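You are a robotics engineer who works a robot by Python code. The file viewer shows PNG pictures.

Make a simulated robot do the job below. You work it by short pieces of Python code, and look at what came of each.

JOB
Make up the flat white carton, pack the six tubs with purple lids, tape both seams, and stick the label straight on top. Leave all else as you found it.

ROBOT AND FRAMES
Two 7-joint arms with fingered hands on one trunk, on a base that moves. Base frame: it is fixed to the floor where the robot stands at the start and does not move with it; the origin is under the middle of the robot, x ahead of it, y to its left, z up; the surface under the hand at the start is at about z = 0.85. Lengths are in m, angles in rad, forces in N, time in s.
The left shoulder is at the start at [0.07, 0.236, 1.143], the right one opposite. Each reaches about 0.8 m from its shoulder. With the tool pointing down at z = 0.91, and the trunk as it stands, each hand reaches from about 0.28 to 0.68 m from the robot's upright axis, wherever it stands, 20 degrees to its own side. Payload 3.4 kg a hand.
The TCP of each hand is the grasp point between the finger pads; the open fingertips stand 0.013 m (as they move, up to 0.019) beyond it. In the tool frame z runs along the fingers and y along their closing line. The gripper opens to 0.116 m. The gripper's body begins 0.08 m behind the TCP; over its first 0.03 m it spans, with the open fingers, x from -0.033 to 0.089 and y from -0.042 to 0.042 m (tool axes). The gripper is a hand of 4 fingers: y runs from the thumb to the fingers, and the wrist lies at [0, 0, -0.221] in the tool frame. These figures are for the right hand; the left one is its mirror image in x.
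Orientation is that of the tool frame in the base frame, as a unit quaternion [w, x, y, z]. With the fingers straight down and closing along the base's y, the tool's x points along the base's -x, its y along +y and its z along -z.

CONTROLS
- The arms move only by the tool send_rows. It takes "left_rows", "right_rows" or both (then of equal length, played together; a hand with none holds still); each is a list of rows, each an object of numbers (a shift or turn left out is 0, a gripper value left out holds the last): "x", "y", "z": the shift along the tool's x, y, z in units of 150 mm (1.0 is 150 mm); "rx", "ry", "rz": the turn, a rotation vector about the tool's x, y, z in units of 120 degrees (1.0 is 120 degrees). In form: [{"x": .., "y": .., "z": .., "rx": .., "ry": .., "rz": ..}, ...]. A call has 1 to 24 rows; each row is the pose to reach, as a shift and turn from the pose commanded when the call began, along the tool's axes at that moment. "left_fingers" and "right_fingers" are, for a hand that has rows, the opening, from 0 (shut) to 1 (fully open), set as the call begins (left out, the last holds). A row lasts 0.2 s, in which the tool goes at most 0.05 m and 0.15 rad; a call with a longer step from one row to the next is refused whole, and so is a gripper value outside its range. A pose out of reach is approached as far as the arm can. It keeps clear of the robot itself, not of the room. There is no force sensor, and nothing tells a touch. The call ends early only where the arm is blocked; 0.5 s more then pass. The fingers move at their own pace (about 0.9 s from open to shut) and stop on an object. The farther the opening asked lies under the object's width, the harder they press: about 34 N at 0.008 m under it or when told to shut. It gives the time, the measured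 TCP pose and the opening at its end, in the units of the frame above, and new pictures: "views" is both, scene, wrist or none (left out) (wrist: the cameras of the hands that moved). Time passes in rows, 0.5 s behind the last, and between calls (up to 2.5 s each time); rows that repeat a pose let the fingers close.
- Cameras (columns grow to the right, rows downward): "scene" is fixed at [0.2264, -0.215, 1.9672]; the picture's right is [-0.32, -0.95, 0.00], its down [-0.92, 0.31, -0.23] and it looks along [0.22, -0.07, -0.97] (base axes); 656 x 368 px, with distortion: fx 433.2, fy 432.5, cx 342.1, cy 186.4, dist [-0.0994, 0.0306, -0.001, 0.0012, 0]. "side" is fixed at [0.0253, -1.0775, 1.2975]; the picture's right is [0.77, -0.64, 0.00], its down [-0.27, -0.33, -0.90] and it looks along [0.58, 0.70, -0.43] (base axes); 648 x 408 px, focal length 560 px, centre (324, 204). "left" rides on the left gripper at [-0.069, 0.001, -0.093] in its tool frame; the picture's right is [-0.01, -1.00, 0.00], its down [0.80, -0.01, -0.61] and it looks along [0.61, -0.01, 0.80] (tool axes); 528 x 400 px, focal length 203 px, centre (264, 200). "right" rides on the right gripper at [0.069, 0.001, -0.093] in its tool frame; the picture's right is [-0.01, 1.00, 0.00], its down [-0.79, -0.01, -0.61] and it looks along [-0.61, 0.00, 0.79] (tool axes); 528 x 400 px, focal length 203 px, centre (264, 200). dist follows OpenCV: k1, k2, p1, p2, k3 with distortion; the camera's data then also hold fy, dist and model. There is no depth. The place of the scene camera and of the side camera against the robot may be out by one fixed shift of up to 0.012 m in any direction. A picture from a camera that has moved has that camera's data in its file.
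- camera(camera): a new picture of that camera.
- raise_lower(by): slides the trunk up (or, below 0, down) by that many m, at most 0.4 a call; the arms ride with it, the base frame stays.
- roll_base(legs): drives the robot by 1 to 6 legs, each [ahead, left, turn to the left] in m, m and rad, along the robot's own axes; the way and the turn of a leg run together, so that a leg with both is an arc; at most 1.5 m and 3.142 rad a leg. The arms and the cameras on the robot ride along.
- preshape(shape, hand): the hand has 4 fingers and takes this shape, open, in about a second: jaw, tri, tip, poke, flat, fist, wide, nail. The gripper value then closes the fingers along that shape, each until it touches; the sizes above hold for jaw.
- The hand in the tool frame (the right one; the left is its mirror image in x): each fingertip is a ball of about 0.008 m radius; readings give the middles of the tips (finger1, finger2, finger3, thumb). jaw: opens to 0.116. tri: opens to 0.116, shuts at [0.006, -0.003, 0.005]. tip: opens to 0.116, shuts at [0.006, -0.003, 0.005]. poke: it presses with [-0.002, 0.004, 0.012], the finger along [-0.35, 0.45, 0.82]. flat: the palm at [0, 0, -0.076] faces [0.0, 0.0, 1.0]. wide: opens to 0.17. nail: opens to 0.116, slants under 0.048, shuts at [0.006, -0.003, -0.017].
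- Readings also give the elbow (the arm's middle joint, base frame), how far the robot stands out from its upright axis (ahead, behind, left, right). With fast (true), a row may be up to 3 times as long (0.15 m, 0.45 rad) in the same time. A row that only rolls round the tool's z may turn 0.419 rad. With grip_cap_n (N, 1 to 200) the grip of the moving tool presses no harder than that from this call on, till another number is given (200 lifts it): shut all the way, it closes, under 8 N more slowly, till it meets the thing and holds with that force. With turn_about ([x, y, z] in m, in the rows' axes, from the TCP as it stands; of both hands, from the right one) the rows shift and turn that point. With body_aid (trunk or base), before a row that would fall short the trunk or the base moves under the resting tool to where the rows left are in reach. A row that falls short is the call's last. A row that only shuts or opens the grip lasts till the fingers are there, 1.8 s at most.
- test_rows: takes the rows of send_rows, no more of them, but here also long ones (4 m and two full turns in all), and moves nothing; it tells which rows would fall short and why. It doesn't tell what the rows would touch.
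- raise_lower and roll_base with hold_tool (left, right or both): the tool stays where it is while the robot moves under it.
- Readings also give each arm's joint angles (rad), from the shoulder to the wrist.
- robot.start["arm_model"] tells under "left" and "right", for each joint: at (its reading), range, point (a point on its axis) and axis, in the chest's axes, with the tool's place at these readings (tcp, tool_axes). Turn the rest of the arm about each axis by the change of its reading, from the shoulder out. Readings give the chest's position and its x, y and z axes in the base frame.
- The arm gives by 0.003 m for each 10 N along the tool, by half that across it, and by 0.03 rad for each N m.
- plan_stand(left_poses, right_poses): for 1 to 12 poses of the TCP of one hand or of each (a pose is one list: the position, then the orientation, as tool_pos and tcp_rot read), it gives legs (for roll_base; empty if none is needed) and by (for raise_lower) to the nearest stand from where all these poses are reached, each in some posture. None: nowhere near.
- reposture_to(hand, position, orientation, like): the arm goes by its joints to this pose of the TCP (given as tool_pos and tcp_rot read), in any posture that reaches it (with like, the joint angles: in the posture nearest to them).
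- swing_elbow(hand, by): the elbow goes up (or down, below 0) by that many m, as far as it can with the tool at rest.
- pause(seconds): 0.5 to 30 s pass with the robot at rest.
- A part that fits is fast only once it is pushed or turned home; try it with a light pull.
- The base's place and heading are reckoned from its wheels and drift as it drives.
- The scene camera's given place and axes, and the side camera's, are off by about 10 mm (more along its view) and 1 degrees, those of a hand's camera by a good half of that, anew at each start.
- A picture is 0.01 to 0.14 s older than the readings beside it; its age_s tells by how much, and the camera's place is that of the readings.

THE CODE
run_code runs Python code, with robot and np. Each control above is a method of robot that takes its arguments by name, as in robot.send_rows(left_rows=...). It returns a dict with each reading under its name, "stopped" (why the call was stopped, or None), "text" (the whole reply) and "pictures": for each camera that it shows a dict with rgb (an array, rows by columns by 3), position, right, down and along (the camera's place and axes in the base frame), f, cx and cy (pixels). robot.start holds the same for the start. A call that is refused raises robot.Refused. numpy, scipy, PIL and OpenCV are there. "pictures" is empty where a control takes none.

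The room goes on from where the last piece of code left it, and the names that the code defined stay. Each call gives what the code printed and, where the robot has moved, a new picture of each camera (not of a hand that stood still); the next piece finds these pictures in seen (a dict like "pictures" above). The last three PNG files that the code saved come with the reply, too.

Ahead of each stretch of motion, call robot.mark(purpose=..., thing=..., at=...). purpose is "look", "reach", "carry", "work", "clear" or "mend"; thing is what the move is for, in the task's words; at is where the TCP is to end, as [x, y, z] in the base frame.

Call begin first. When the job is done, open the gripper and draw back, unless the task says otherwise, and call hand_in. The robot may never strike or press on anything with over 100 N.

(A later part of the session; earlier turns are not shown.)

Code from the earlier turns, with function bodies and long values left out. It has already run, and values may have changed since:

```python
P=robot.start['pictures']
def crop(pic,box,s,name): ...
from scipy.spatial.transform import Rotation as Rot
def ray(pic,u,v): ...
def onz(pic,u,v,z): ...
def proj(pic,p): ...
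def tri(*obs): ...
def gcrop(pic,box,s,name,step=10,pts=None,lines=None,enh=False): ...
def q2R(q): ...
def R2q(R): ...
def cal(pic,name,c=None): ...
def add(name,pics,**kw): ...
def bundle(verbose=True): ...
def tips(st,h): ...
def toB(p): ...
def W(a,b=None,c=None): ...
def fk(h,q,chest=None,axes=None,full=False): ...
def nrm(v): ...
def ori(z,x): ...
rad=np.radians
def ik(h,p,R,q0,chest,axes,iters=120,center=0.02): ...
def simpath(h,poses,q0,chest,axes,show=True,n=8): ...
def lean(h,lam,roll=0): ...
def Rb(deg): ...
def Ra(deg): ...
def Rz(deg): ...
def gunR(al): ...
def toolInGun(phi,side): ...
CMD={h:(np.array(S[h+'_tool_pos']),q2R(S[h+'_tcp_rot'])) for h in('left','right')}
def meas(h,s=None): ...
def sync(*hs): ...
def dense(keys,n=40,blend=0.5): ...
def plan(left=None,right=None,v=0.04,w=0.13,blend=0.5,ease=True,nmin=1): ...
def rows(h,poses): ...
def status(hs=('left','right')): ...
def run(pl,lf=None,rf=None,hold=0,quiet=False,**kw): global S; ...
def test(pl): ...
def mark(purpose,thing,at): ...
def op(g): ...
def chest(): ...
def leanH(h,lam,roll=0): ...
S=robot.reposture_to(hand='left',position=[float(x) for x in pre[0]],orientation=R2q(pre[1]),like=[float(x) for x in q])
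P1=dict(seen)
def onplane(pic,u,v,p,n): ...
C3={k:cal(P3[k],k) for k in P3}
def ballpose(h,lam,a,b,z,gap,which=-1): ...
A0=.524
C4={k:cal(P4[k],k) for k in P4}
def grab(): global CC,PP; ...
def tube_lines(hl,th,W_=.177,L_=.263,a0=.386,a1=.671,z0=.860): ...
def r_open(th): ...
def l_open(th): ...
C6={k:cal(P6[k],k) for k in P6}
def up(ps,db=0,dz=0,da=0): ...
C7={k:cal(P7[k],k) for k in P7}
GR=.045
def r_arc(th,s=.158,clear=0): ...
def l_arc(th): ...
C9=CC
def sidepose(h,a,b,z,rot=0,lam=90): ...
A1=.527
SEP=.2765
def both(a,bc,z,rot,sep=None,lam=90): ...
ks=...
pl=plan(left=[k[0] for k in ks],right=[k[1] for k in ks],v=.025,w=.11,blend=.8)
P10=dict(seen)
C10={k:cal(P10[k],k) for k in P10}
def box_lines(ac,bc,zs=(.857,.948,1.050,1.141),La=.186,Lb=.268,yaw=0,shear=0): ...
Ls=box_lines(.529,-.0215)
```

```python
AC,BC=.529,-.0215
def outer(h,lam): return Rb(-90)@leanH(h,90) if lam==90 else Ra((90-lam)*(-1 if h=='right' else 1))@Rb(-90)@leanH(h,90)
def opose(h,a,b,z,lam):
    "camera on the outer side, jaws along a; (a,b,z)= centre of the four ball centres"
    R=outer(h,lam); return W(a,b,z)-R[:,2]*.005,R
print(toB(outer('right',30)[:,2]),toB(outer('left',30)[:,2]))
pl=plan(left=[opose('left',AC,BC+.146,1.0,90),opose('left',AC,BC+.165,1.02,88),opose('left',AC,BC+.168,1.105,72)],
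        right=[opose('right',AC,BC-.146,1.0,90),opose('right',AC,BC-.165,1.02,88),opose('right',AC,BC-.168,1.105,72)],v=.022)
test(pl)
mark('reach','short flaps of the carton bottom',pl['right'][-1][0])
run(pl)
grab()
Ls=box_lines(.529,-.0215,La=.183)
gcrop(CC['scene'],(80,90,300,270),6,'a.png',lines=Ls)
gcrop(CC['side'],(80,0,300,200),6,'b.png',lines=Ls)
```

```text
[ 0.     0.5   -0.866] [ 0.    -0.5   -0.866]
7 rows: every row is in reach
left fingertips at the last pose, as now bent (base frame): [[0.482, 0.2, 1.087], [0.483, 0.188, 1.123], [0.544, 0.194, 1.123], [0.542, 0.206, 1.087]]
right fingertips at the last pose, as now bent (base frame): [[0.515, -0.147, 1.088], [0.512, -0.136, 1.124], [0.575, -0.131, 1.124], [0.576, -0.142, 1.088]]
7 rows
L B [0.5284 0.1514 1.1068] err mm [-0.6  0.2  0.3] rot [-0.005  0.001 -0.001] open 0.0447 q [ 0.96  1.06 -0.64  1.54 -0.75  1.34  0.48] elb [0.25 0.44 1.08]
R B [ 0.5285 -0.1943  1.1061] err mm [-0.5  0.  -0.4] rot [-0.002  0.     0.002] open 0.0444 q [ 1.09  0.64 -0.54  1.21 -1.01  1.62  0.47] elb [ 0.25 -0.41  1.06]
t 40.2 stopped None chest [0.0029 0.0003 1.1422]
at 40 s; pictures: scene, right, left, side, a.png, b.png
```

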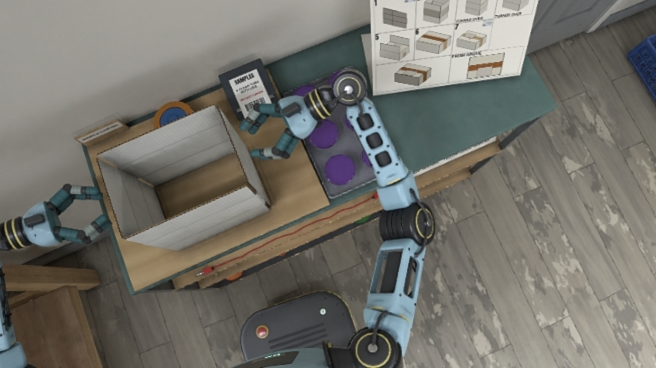

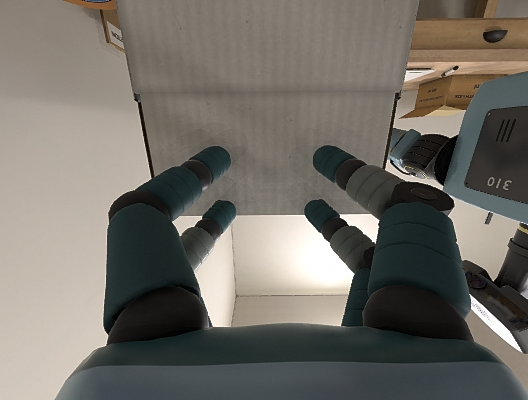

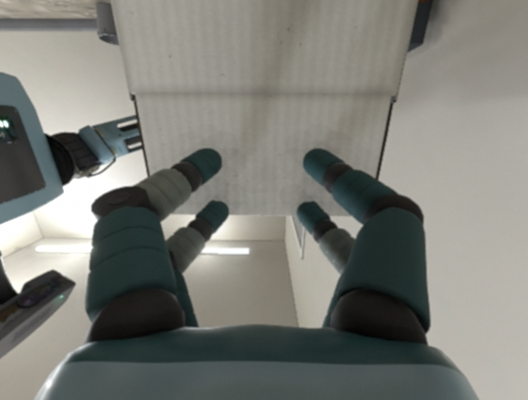

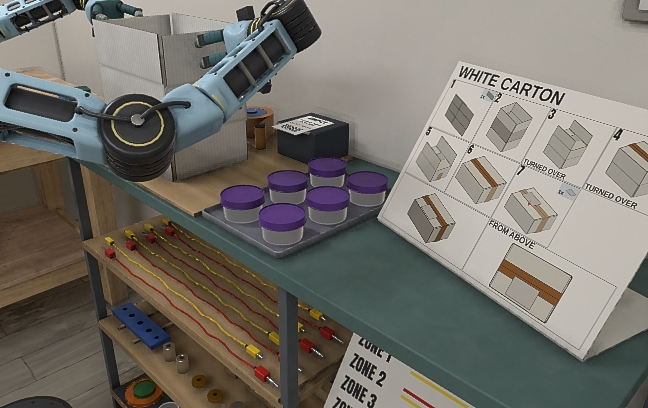

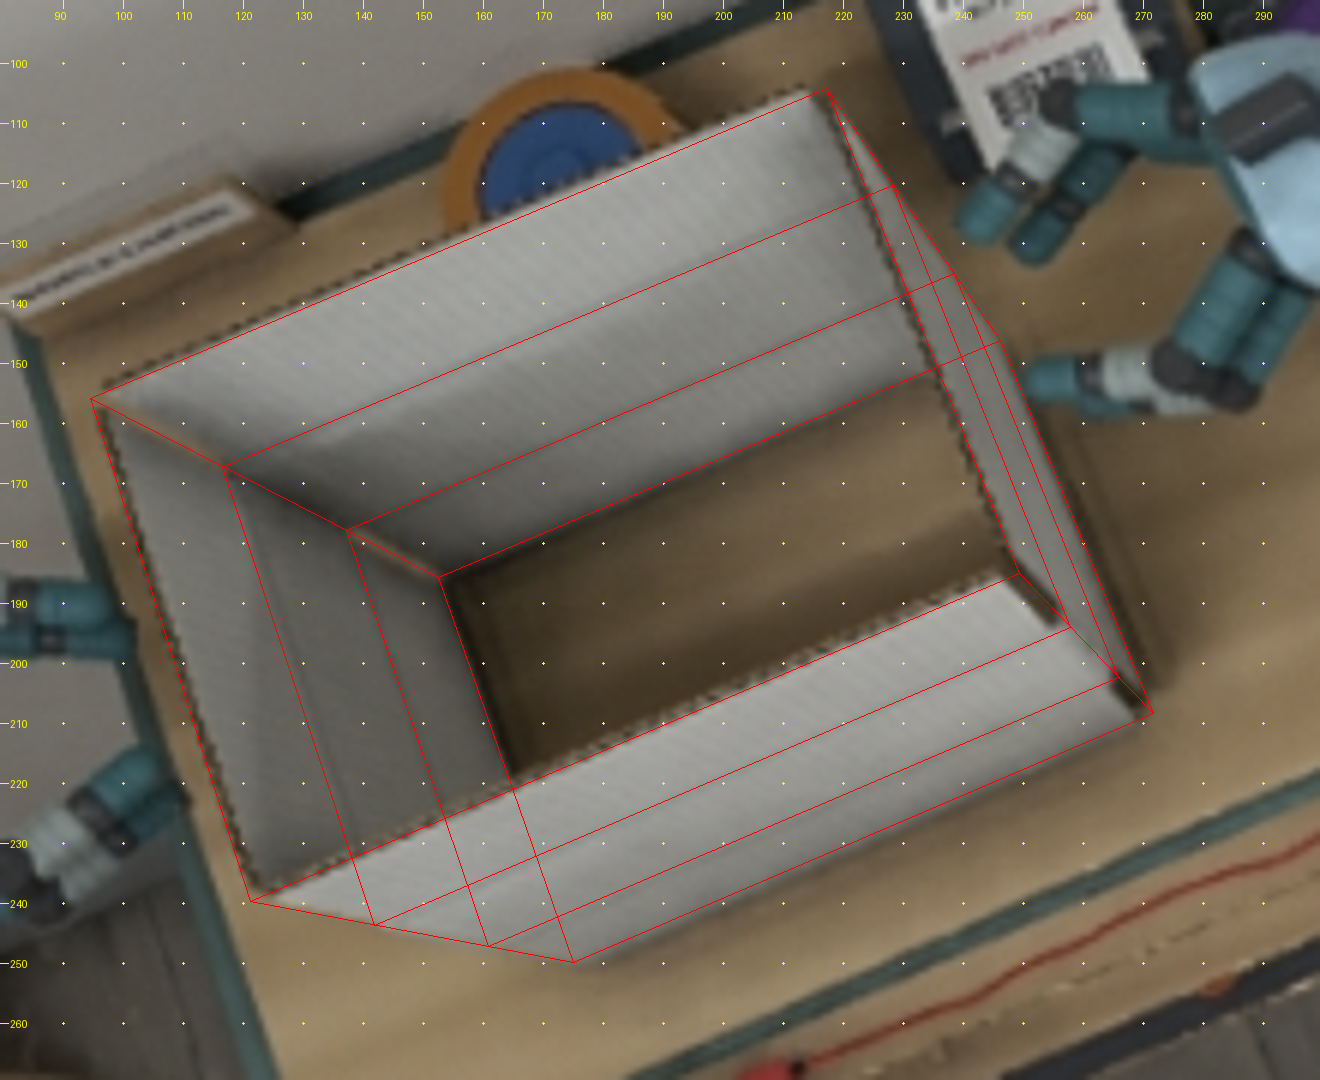

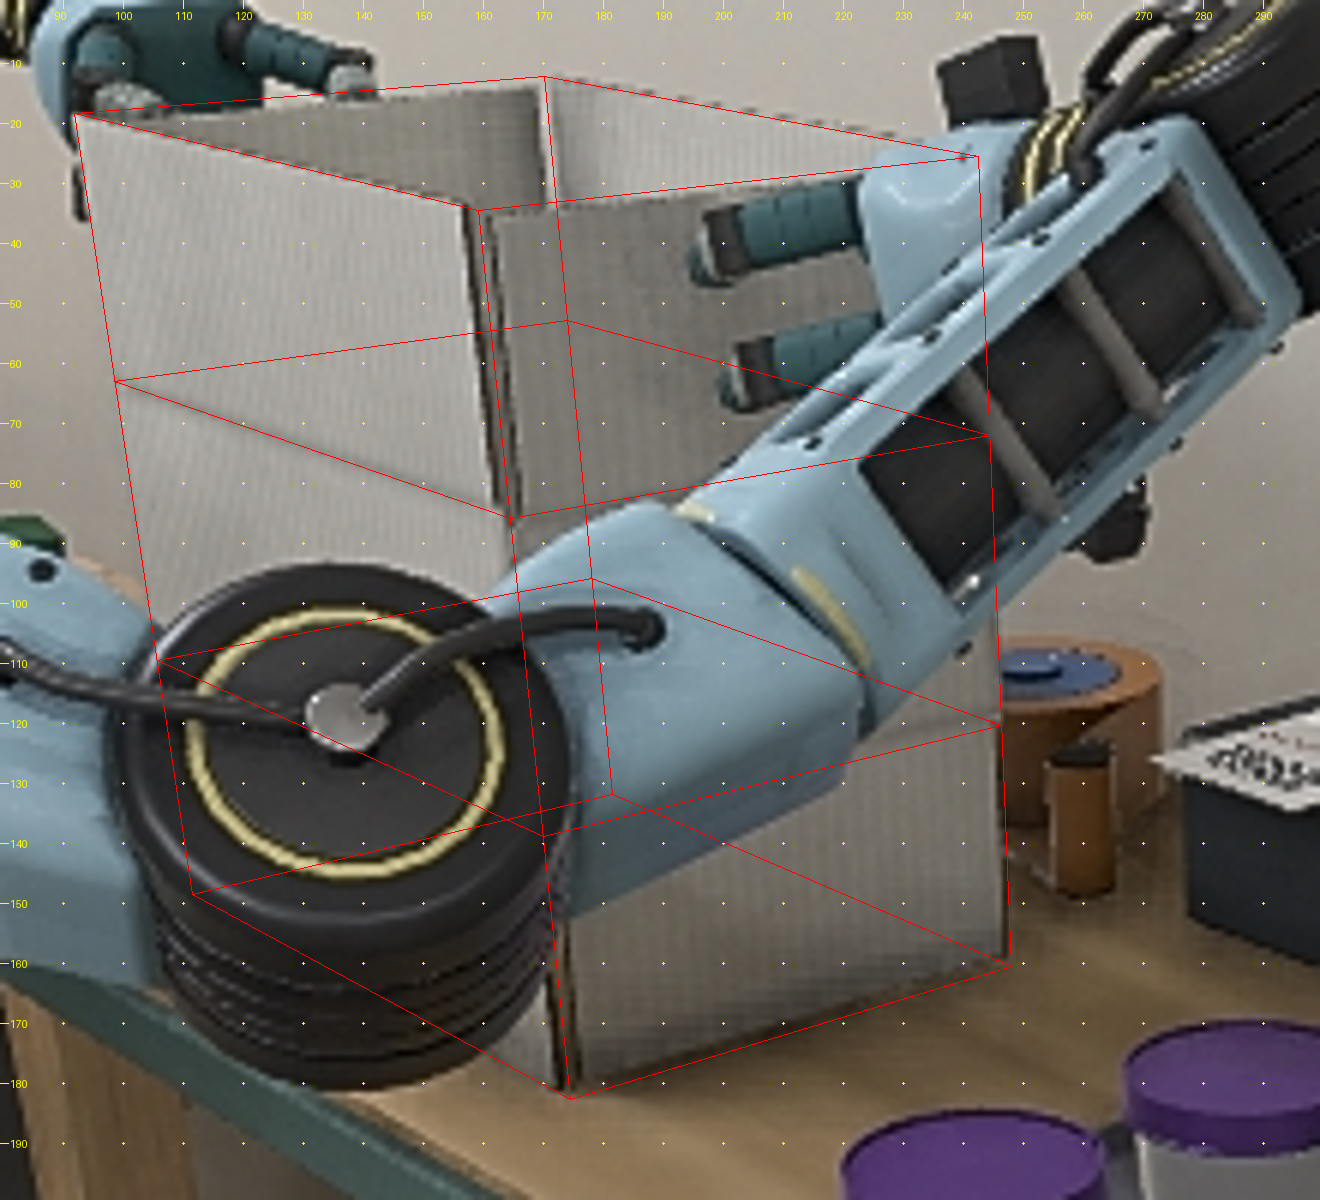

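```python
def minor(h,psi,ac,bc,zh,s=None,lam=None,clear=0):
    sg=1 if h=='right' else -1; t=rad(psi)
    lam=np.interp(psi,[0,45,90,140],[72,50,30,20]) if lam is None else lam
    d=np.array([np.sin(t),np.cos(t)]); n=np.array([-np.cos(t),np.sin(t)])   # (inward, up)
    xo=np.array([-np.cos(rad(lam)),-np.sin(rad(lam))])                      # towards the outer/lower pair
    s=np.interp(psi,[0,90,140],[.058,.064,.066]) if s is None else s
    c=s*d+n*(.010+clear+.019*abs(xo@n))
    return opose(h,ac,bc-sg*.132+sg*c[0],zh+c[1],lam)
ps=[0,12,26,40,54,68,82,96,110,123,134,140,140,140,132,115,95,75,58,48]
pl={h:[minor(h,p,AC,BC,1.048) for p in ps] for h in('left','right')}
for h in pl: print(np.round(max((Rot.from_matrix(a[1]).inv()*Rot.from_matrix(b[1])).magnitude() for a,b in zip([CMD[h]]+pl[h],pl[h])),3))
test(pl)
mark('work','short flaps of the carton bottom: fold in',pl['right'][11][0])
run(pl)
grab()
gcrop(CC['scene'],(60,90,320,270),5.5,'a.png',lines=Ls[2:3])
gcrop(CC['side'],(80,0,300,200),6,'b.png',lines=Ls[2:3])
```

```text
0.134
0.134
20 rows: every row is in reach
left fingertips at the last pose, as now bent (base frame): [[0.488, 0.133, 1.084], [0.491, 0.108, 1.112], [0.552, 0.114, 1.112], [0.549, 0.139, 1.084]]
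right fingertips at the last pose, as now bent (base frame): [[0.508, -0.081, 1.085], [0.506, -0.056, 1.113], [0.567, -0.05, 1.113], [0.568, -0.075, 1.085]]
20 rows
L B [0.5285 0.0775 1.1017] err mm [-0.5  0.6  0.4] rot [0.001 0.    0.005] open 0.0456 q [ 1.31  0.86 -0.87  1.59 -1.15  1.44  0.85] elb [0.3  0.4  1.11]
R B [ 0.5286 -0.121   1.1019] err mm [-0.4 -1.1  0.6] rot [-0.    -0.006 -0.001] open 0.0457 q [ 1.32  0.54 -0.79  1.33 -1.27  1.61  0.71] elb [ 0.27 -0.39  1.1 ]
t 44.8 stopped None chest [0.0032 0.0002 1.1422]
at 45 s; pictures: scene, right, left, side, a.png, b.png
```

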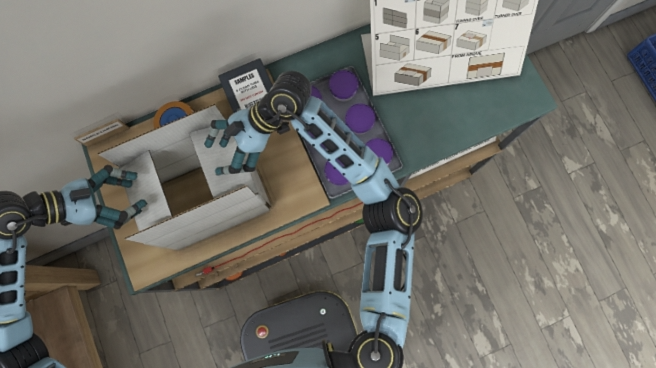

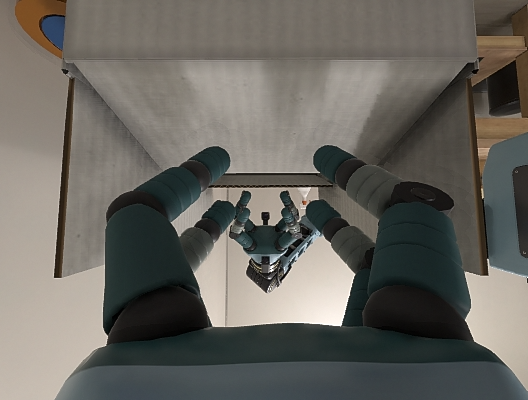

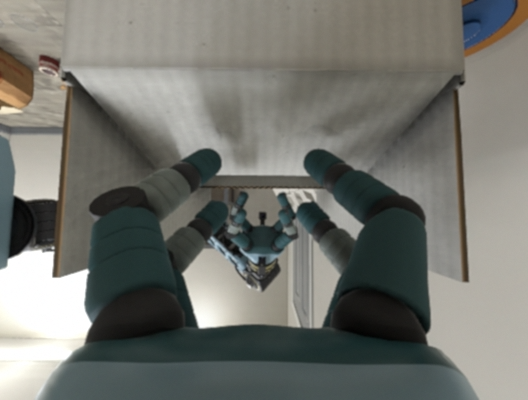

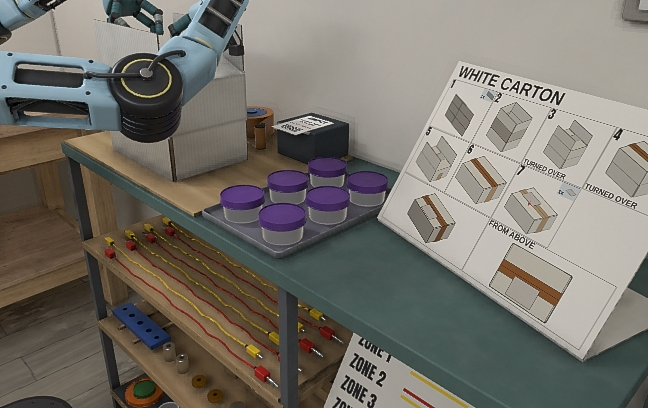

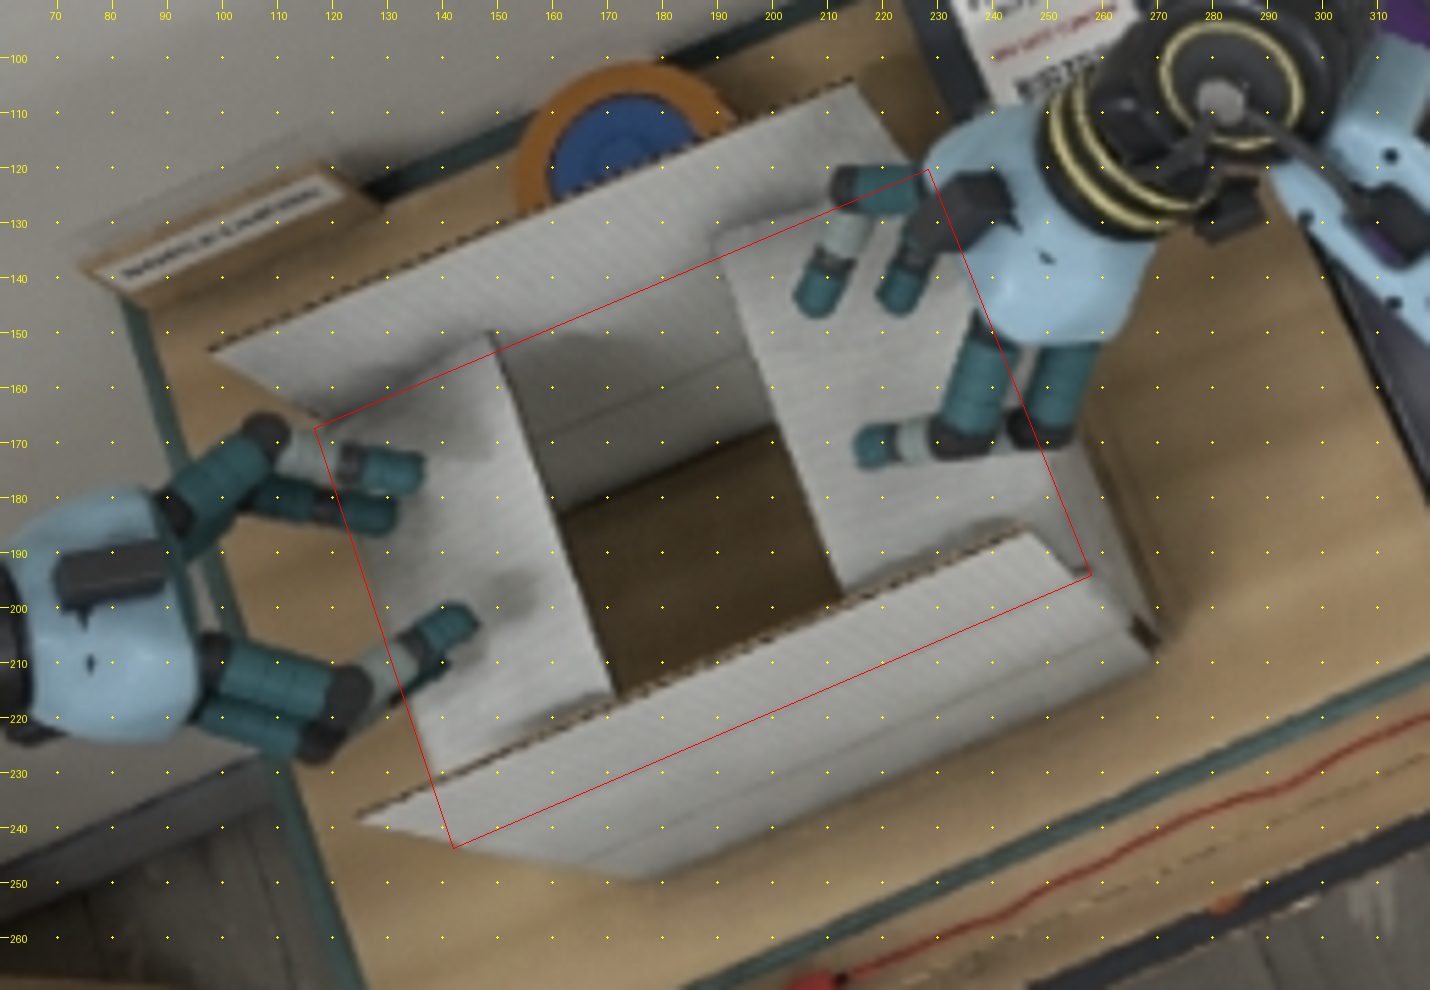

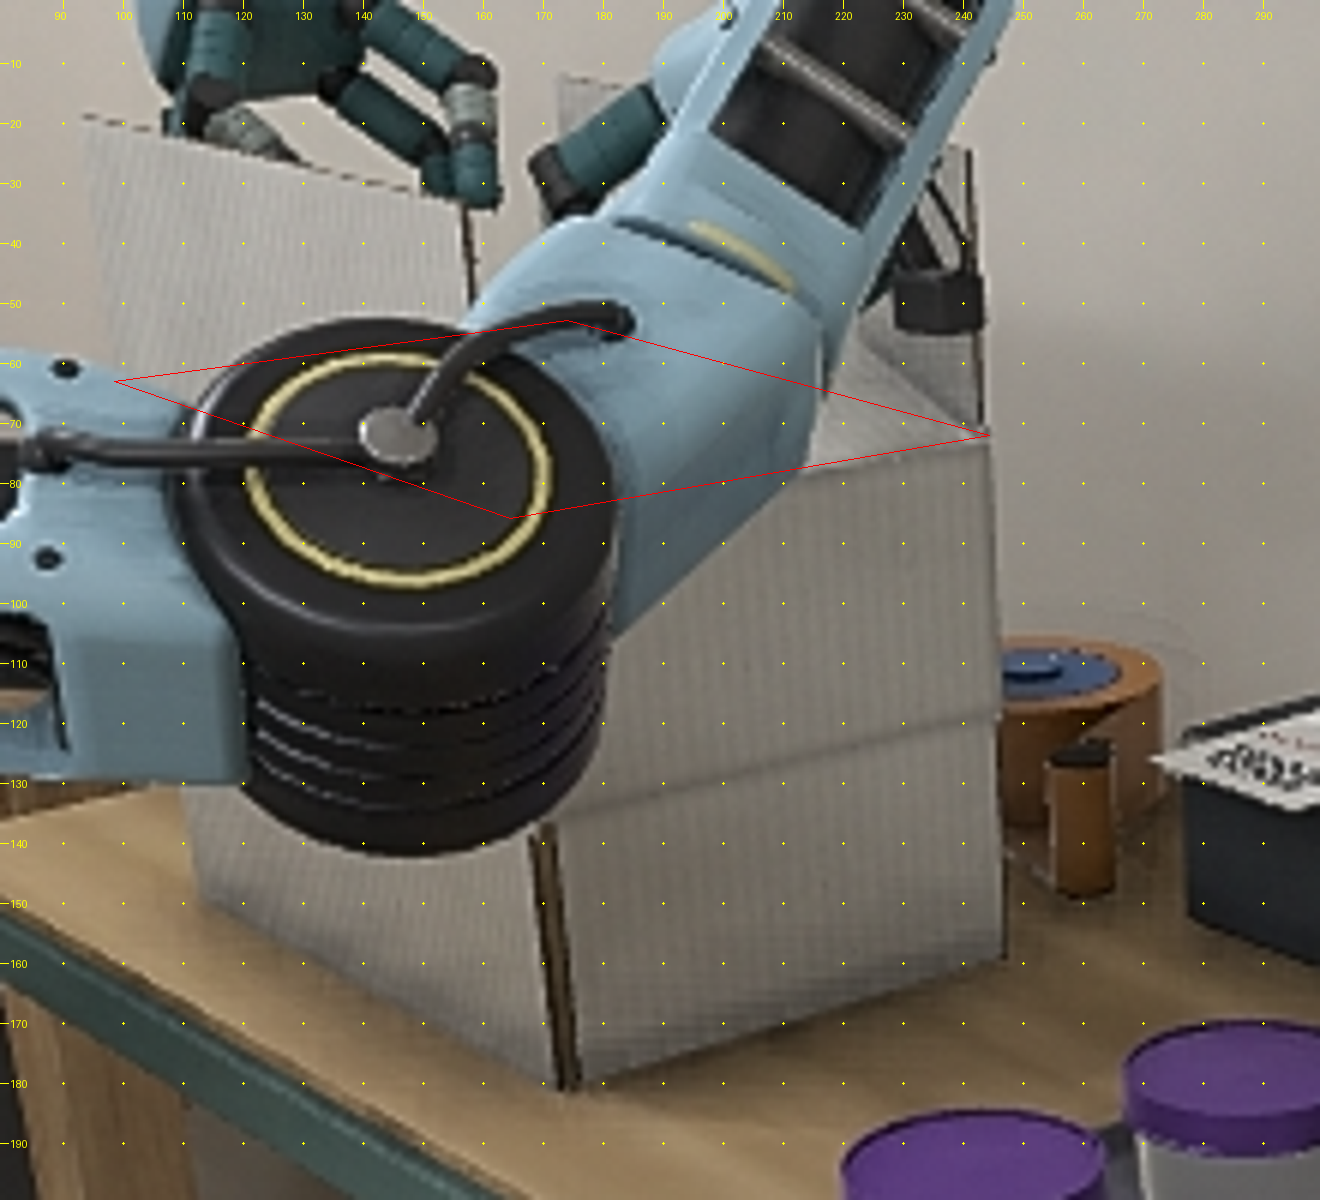

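```python
P11=PP; C11=CC
pR=tri((C11['right'],268,173),(C11['left'],262,187))[0]; pL=tri((C11['right'],268,185.5),(C11['left'],262,176))[0]
def ang_from(pic,u,v,hb,hz,sg,ac=AC,r=.0915):
    best=None
    for psi in np.arange(20,130,.25):
        p=W(ac,hb+sg*r*np.sin(rad(psi)),hz+r*np.cos(rad(psi))); e=abs(proj(pic,p)[0,1]-v)
        if best is None or e<best[0]: best=(e,psi)
    return best[1]
print('right minor',ang_from(C11['right'],268,173,BC-.132,1.050,1),ang_from(C11['left'],262,187,BC-.132,1.050,1))
print('left minor',ang_from(C11['right'],268,185.5,BC+.132,1.050,-1),ang_from(C11['left'],262,176,BC+.132,1.050,-1))
print(toB(tri((C11['scene'],188.5,133.5),(C11['right'],171,173))[0]))
gcrop(C11['right'],(40,30,500,290),3.3,'a.png',step=20)
gcrop(C11['left'],(40,30,500,290),3.3,'b.png',step=20)
```

```text
right minor 72.0 71.5
left minor 73.25 69.75
[ 0.613  -0.068   1.0786]
at 45 s; pictures: a.png, b.png
```

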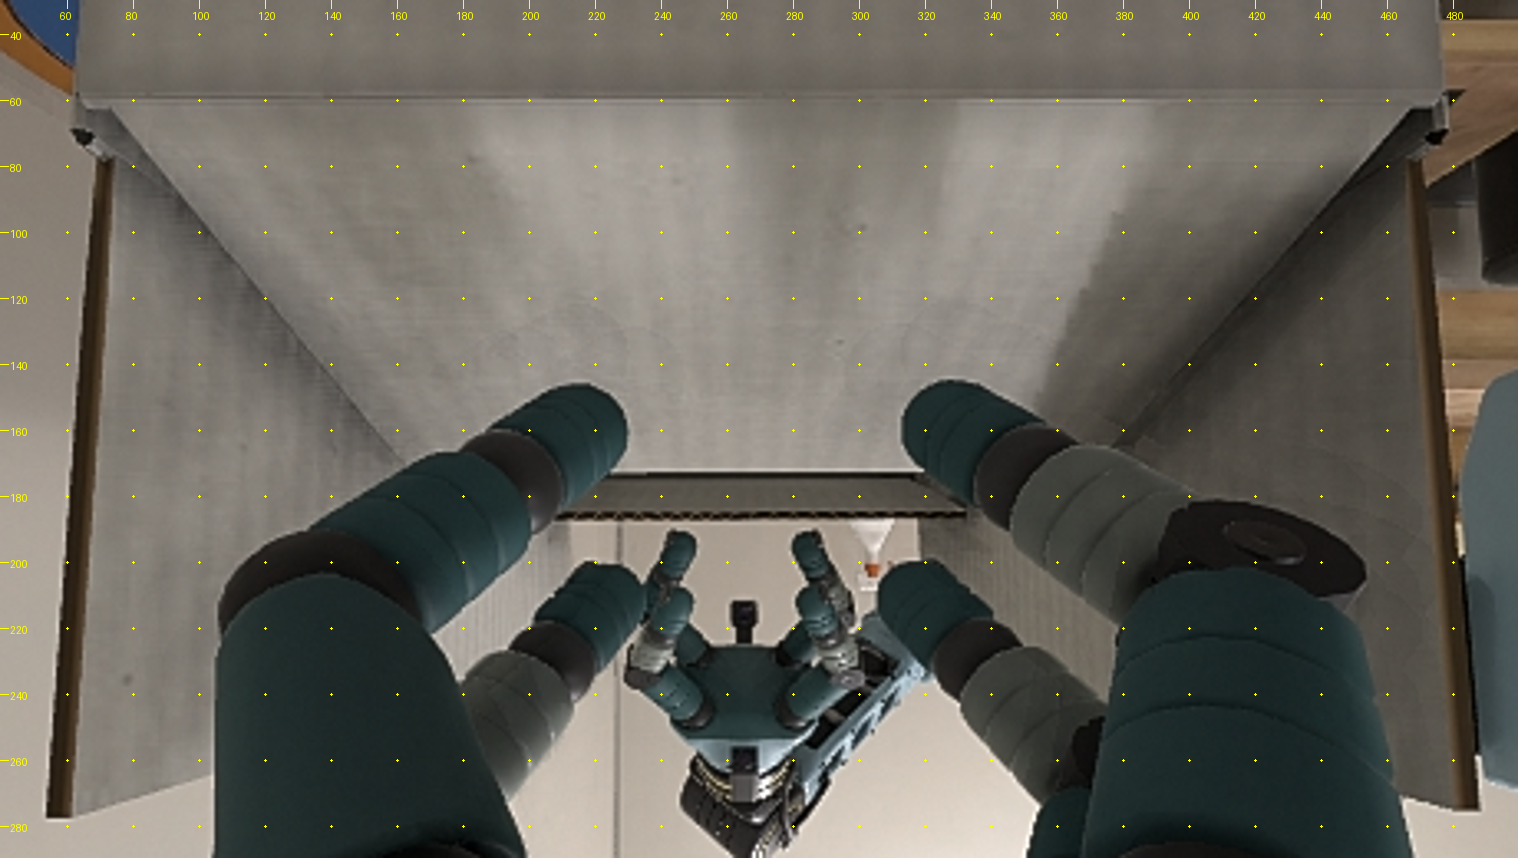

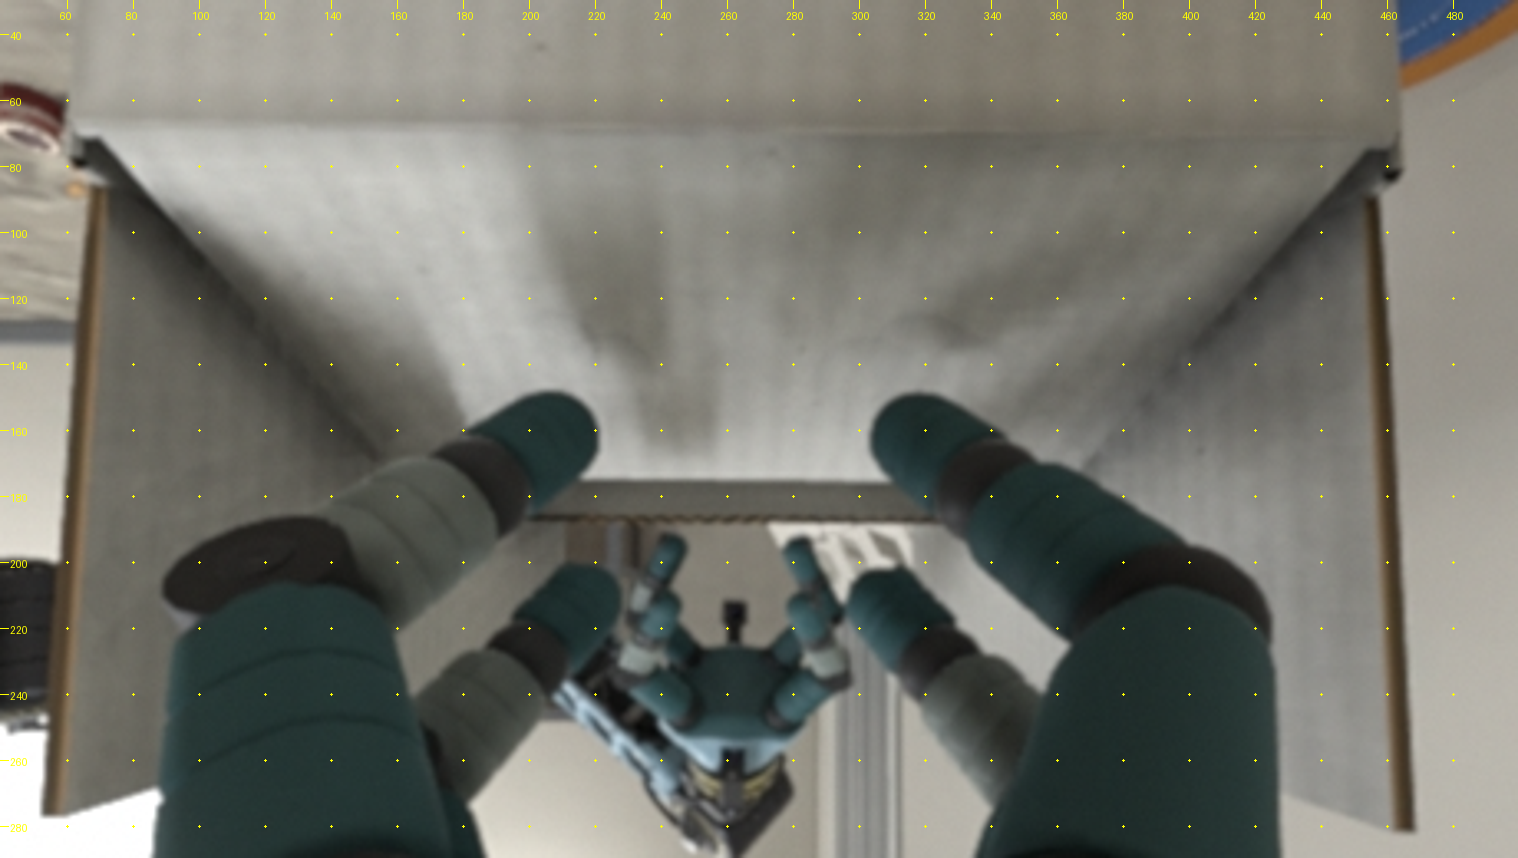

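```python
C1={k:cal(P1[k],k) for k in P1}; C0={k:cal(P[k],k) for k in P}
gcrop(C1['left'],(155,145,285,270),10,'a.png',step=10)
gcrop(C7['scene'],(150,95,240,150),14,'b.png',step=5,enh=True) if False else None
# average several still scene pictures to cut the grain
def avg(pics): 
    q=dict(pics[0]); q['rgb']=np.mean([p['rgb'].astype(float) for p in pics],0).astype(np.uint8); return q
gcrop(avg([C3['scene'],C4['scene']]),(150,95,240,155),15,'b.png',step=5,enh=True)
gcrop(avg([C6['side'],C7['side'],C9['side']]),(228,100,285,155),22,'c.png',step=5,enh=True)
```

```text
at 45 s; pictures: a.png, b.png, c.png
```

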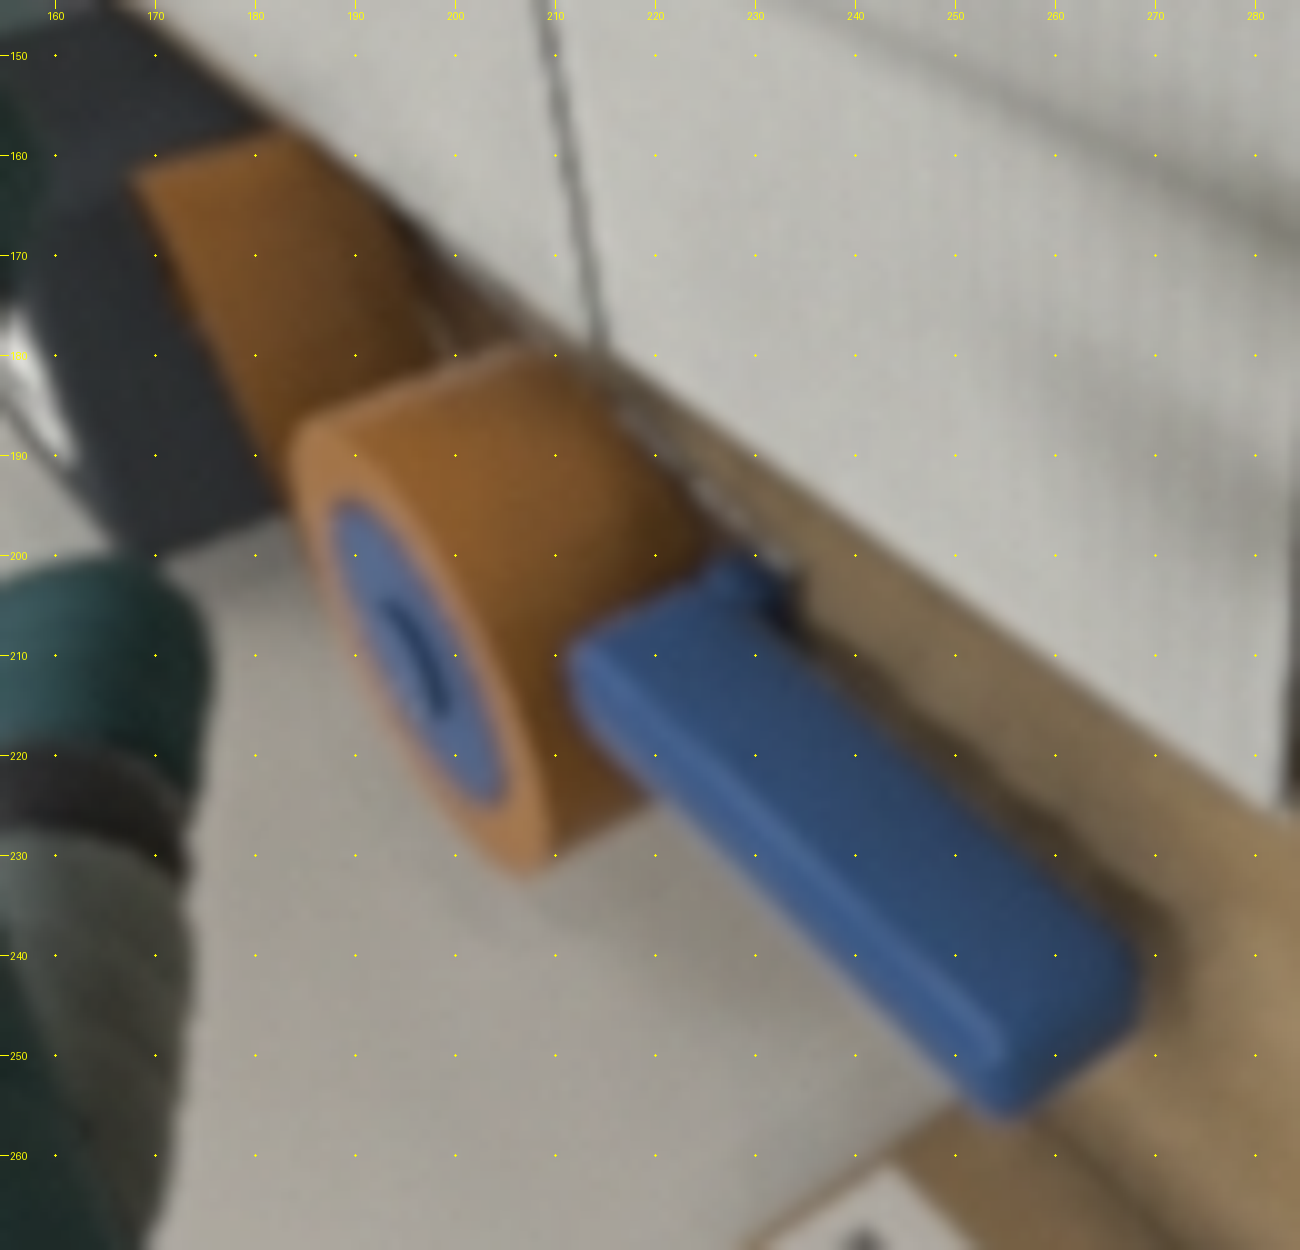

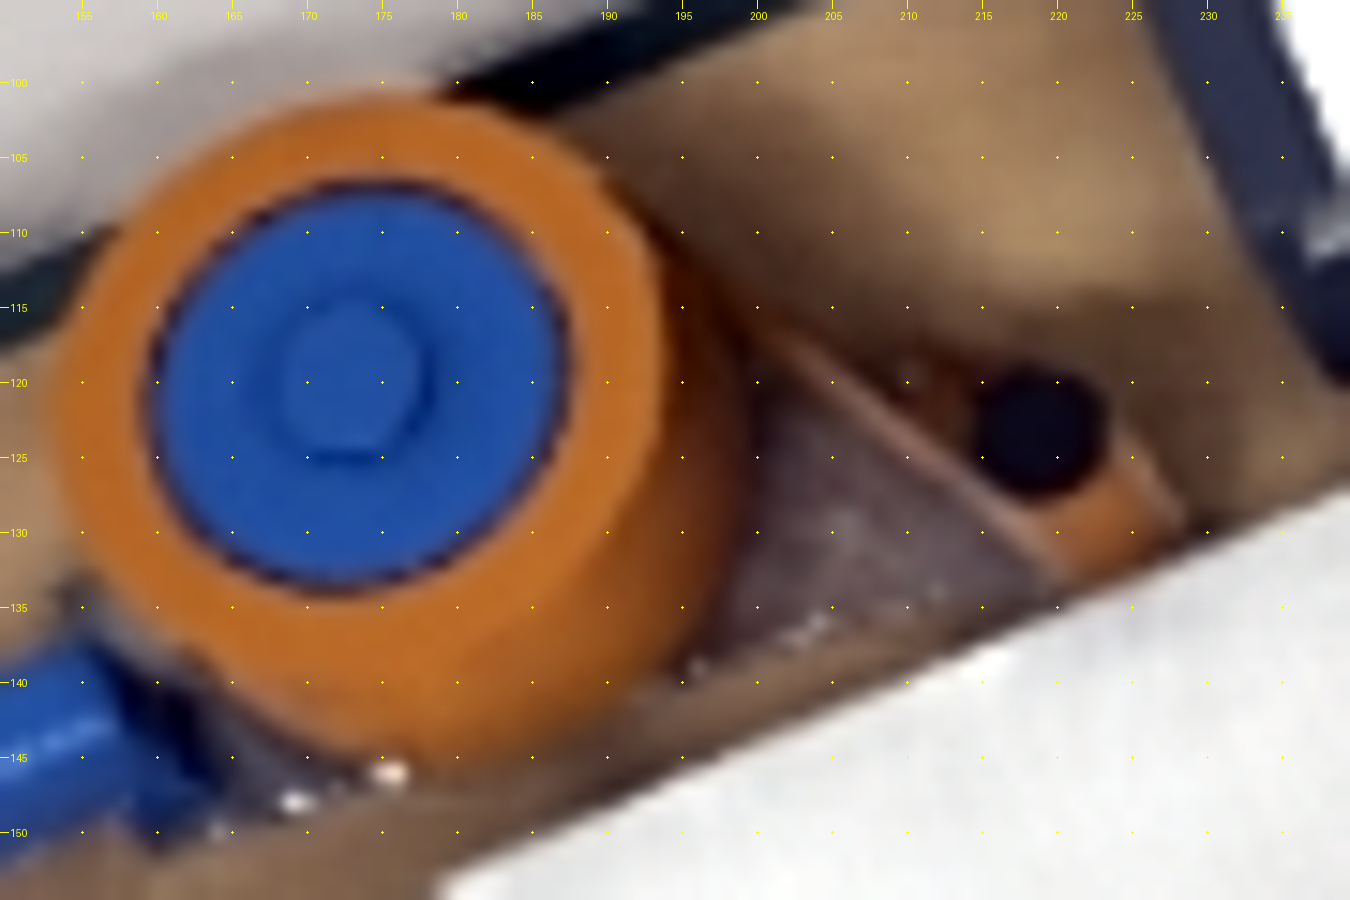

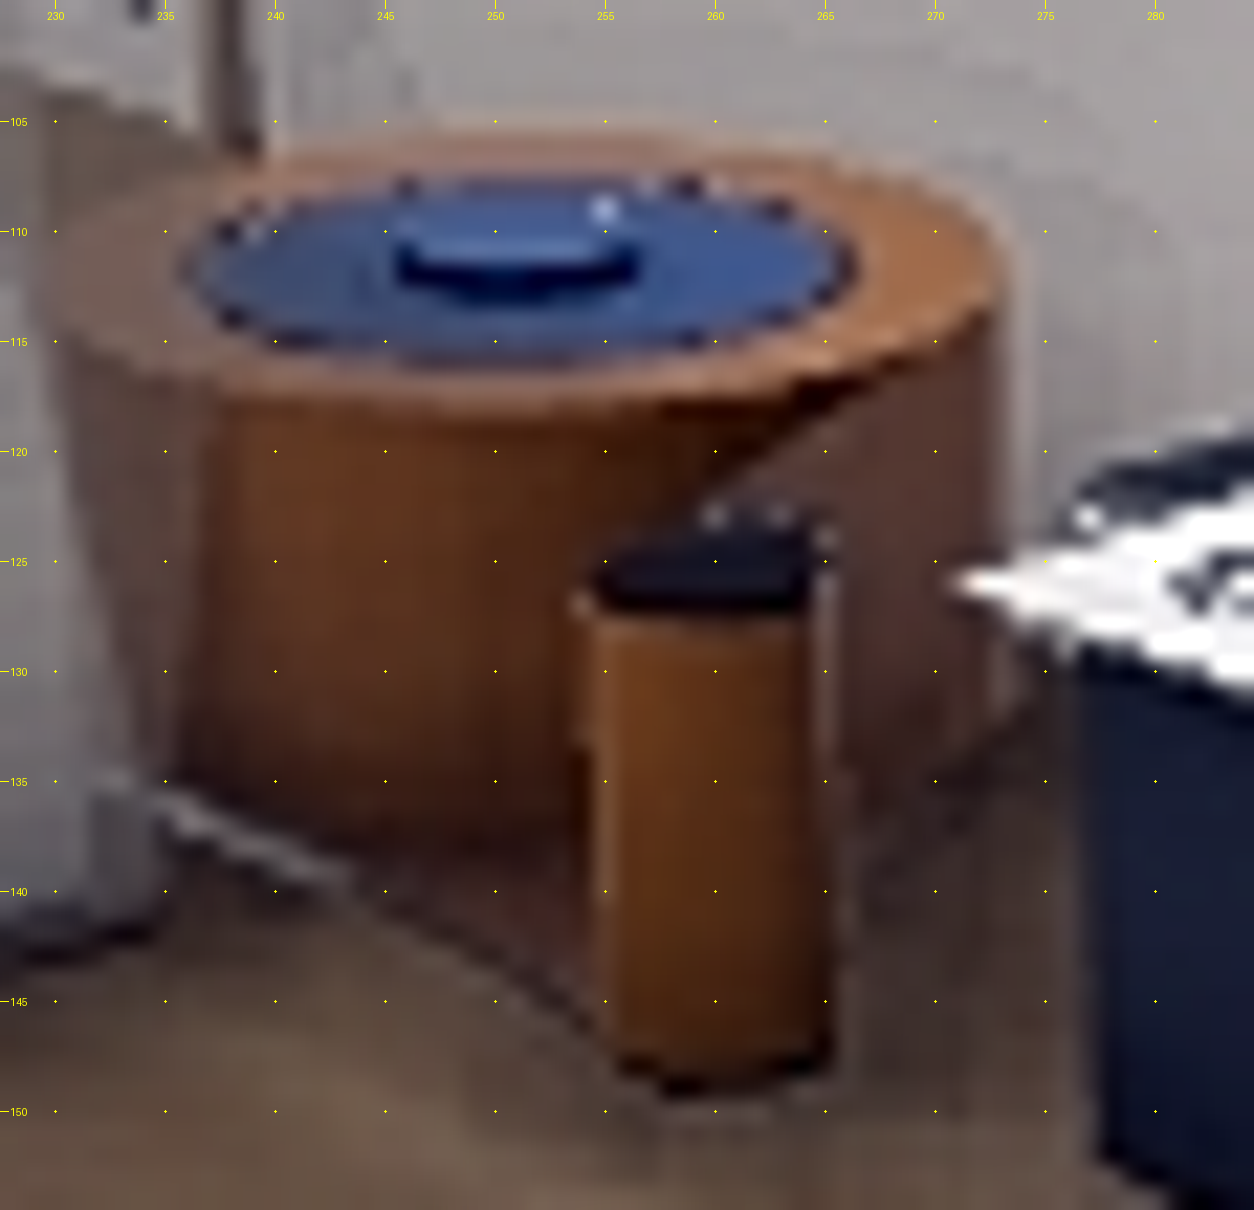

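```python
s3=C3['scene']; s0=C0['scene']
print('roller top',toB(onz(s3,218.8,123.3,.913)),'r',np.linalg.norm(onz(s3,223.3,123.3,.913)-onz(s3,218.8,123.3,.913)))
print('hub',toB(onz(s3,173,119.7,.916)),'roll near',toB(onz(s3,178,139,.912)),toB(onz(s3,168,102,.912)),toB(onz(s3,153,124,.912)),toB(onz(s3,193.8,116,.912)))
for uv in [(164,150),(169,148),(175.5,146),(196,139),(204,136),(212,134),(155,134.5),(228.5,130)]: print('plate',uv,toB(onz(s3,*uv,.859)))
for uv in [(232,135.5),(243,139.5),(254,145.5),(266,140),(274,132),(260,149.5)]: print('plate side',uv,toB(onz(C7['side'],*uv,.859)))
print('blade (before shift)',[toB(onz(C0['right'],*uv,.912)) for uv in[(307,249),(310.5,247),(302,241.5),(306.5,244.5)]],[toB(onz(s0,*uv,.912)) for uv in[(208.7,119),(205.7,122),(216.7,124.5)]])
def boxlines(a0,a1,b0,b1,z0,z1):
    c=[(a0,b0),(a1,b0),(a1,b1),(a0,b1),(a0,b0)]
    return [[W(*k,z) for k in c] for z in(z0,z1)]+[[W(*k,z0),W(*k,z1)] for k in c[:4]]
Lh=boxlines(.701,.724,.056,.184,.869,.905)
gcrop(C1['left'],(195,190,285,270),12,'a.png',lines=Lh)
gcrop(C0['scene'],(100,125,170,175),15,'b.png',lines=Lh,step=5)
gcrop(C0['side'],(185,92,240,140),18,'c.png',lines=Lh,step=5)
```

```text
roller top [ 0.6858 -0.1171  0.913 ] r 0.011706354019110115
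hub [ 0.7431 -0.0111  0.916 ] roll near [ 0.6897 -0.0054  0.912 ] [ 0.7977 -0.0136  0.912 ] [0.7559 0.0422 0.912 ] [ 0.7321 -0.0638  0.912 ]
plate (164, 150) [0.7007 0.0518 0.859 ]
plate (169, 148) [0.7004 0.0374 0.859 ]
plate (175.5, 146) [0.6984 0.0193 0.859 ]
plate (196, 139) [ 0.6941 -0.0386  0.859 ]
plate (204, 136) [ 0.6932 -0.0614  0.859 ]
plate (212, 134) [ 0.6896 -0.0832  0.859 ]
plate (155, 134.5) [0.7527 0.0609 0.859 ]
plate (228.5, 130) [ 0.6819 -0.1282  0.859 ]
plate side (232, 135.5) [0.6935 0.0019 0.859 ]
plate side (243, 139.5) [ 0.6951 -0.0399  0.859 ]
plate side (254, 145.5) [ 0.6879 -0.0913  0.859 ]
plate side (266, 140) [ 0.7339 -0.0794  0.859 ]
plate side (274, 132) [ 0.788  -0.0452  0.859 ]
plate side (260, 149.5) [ 0.681  -0.1219  0.859 ]
blade (before shift) [array([ 0.7093, -0.1001,  0.912 ]), array([ 0.7039, -0.0933,  0.912 ]), array([ 0.6858, -0.1103,  0.912 ]), array([ 0.6955, -0.1014,  0.912 ])] [array([ 0.7082, -0.0969,  0.912 ]), array([ 0.7036, -0.0869,  0.912 ]), array([ 0.6854, -0.1108,  0.912 ])]
at 45 s; pictures: a.png, b.png, c.png
```

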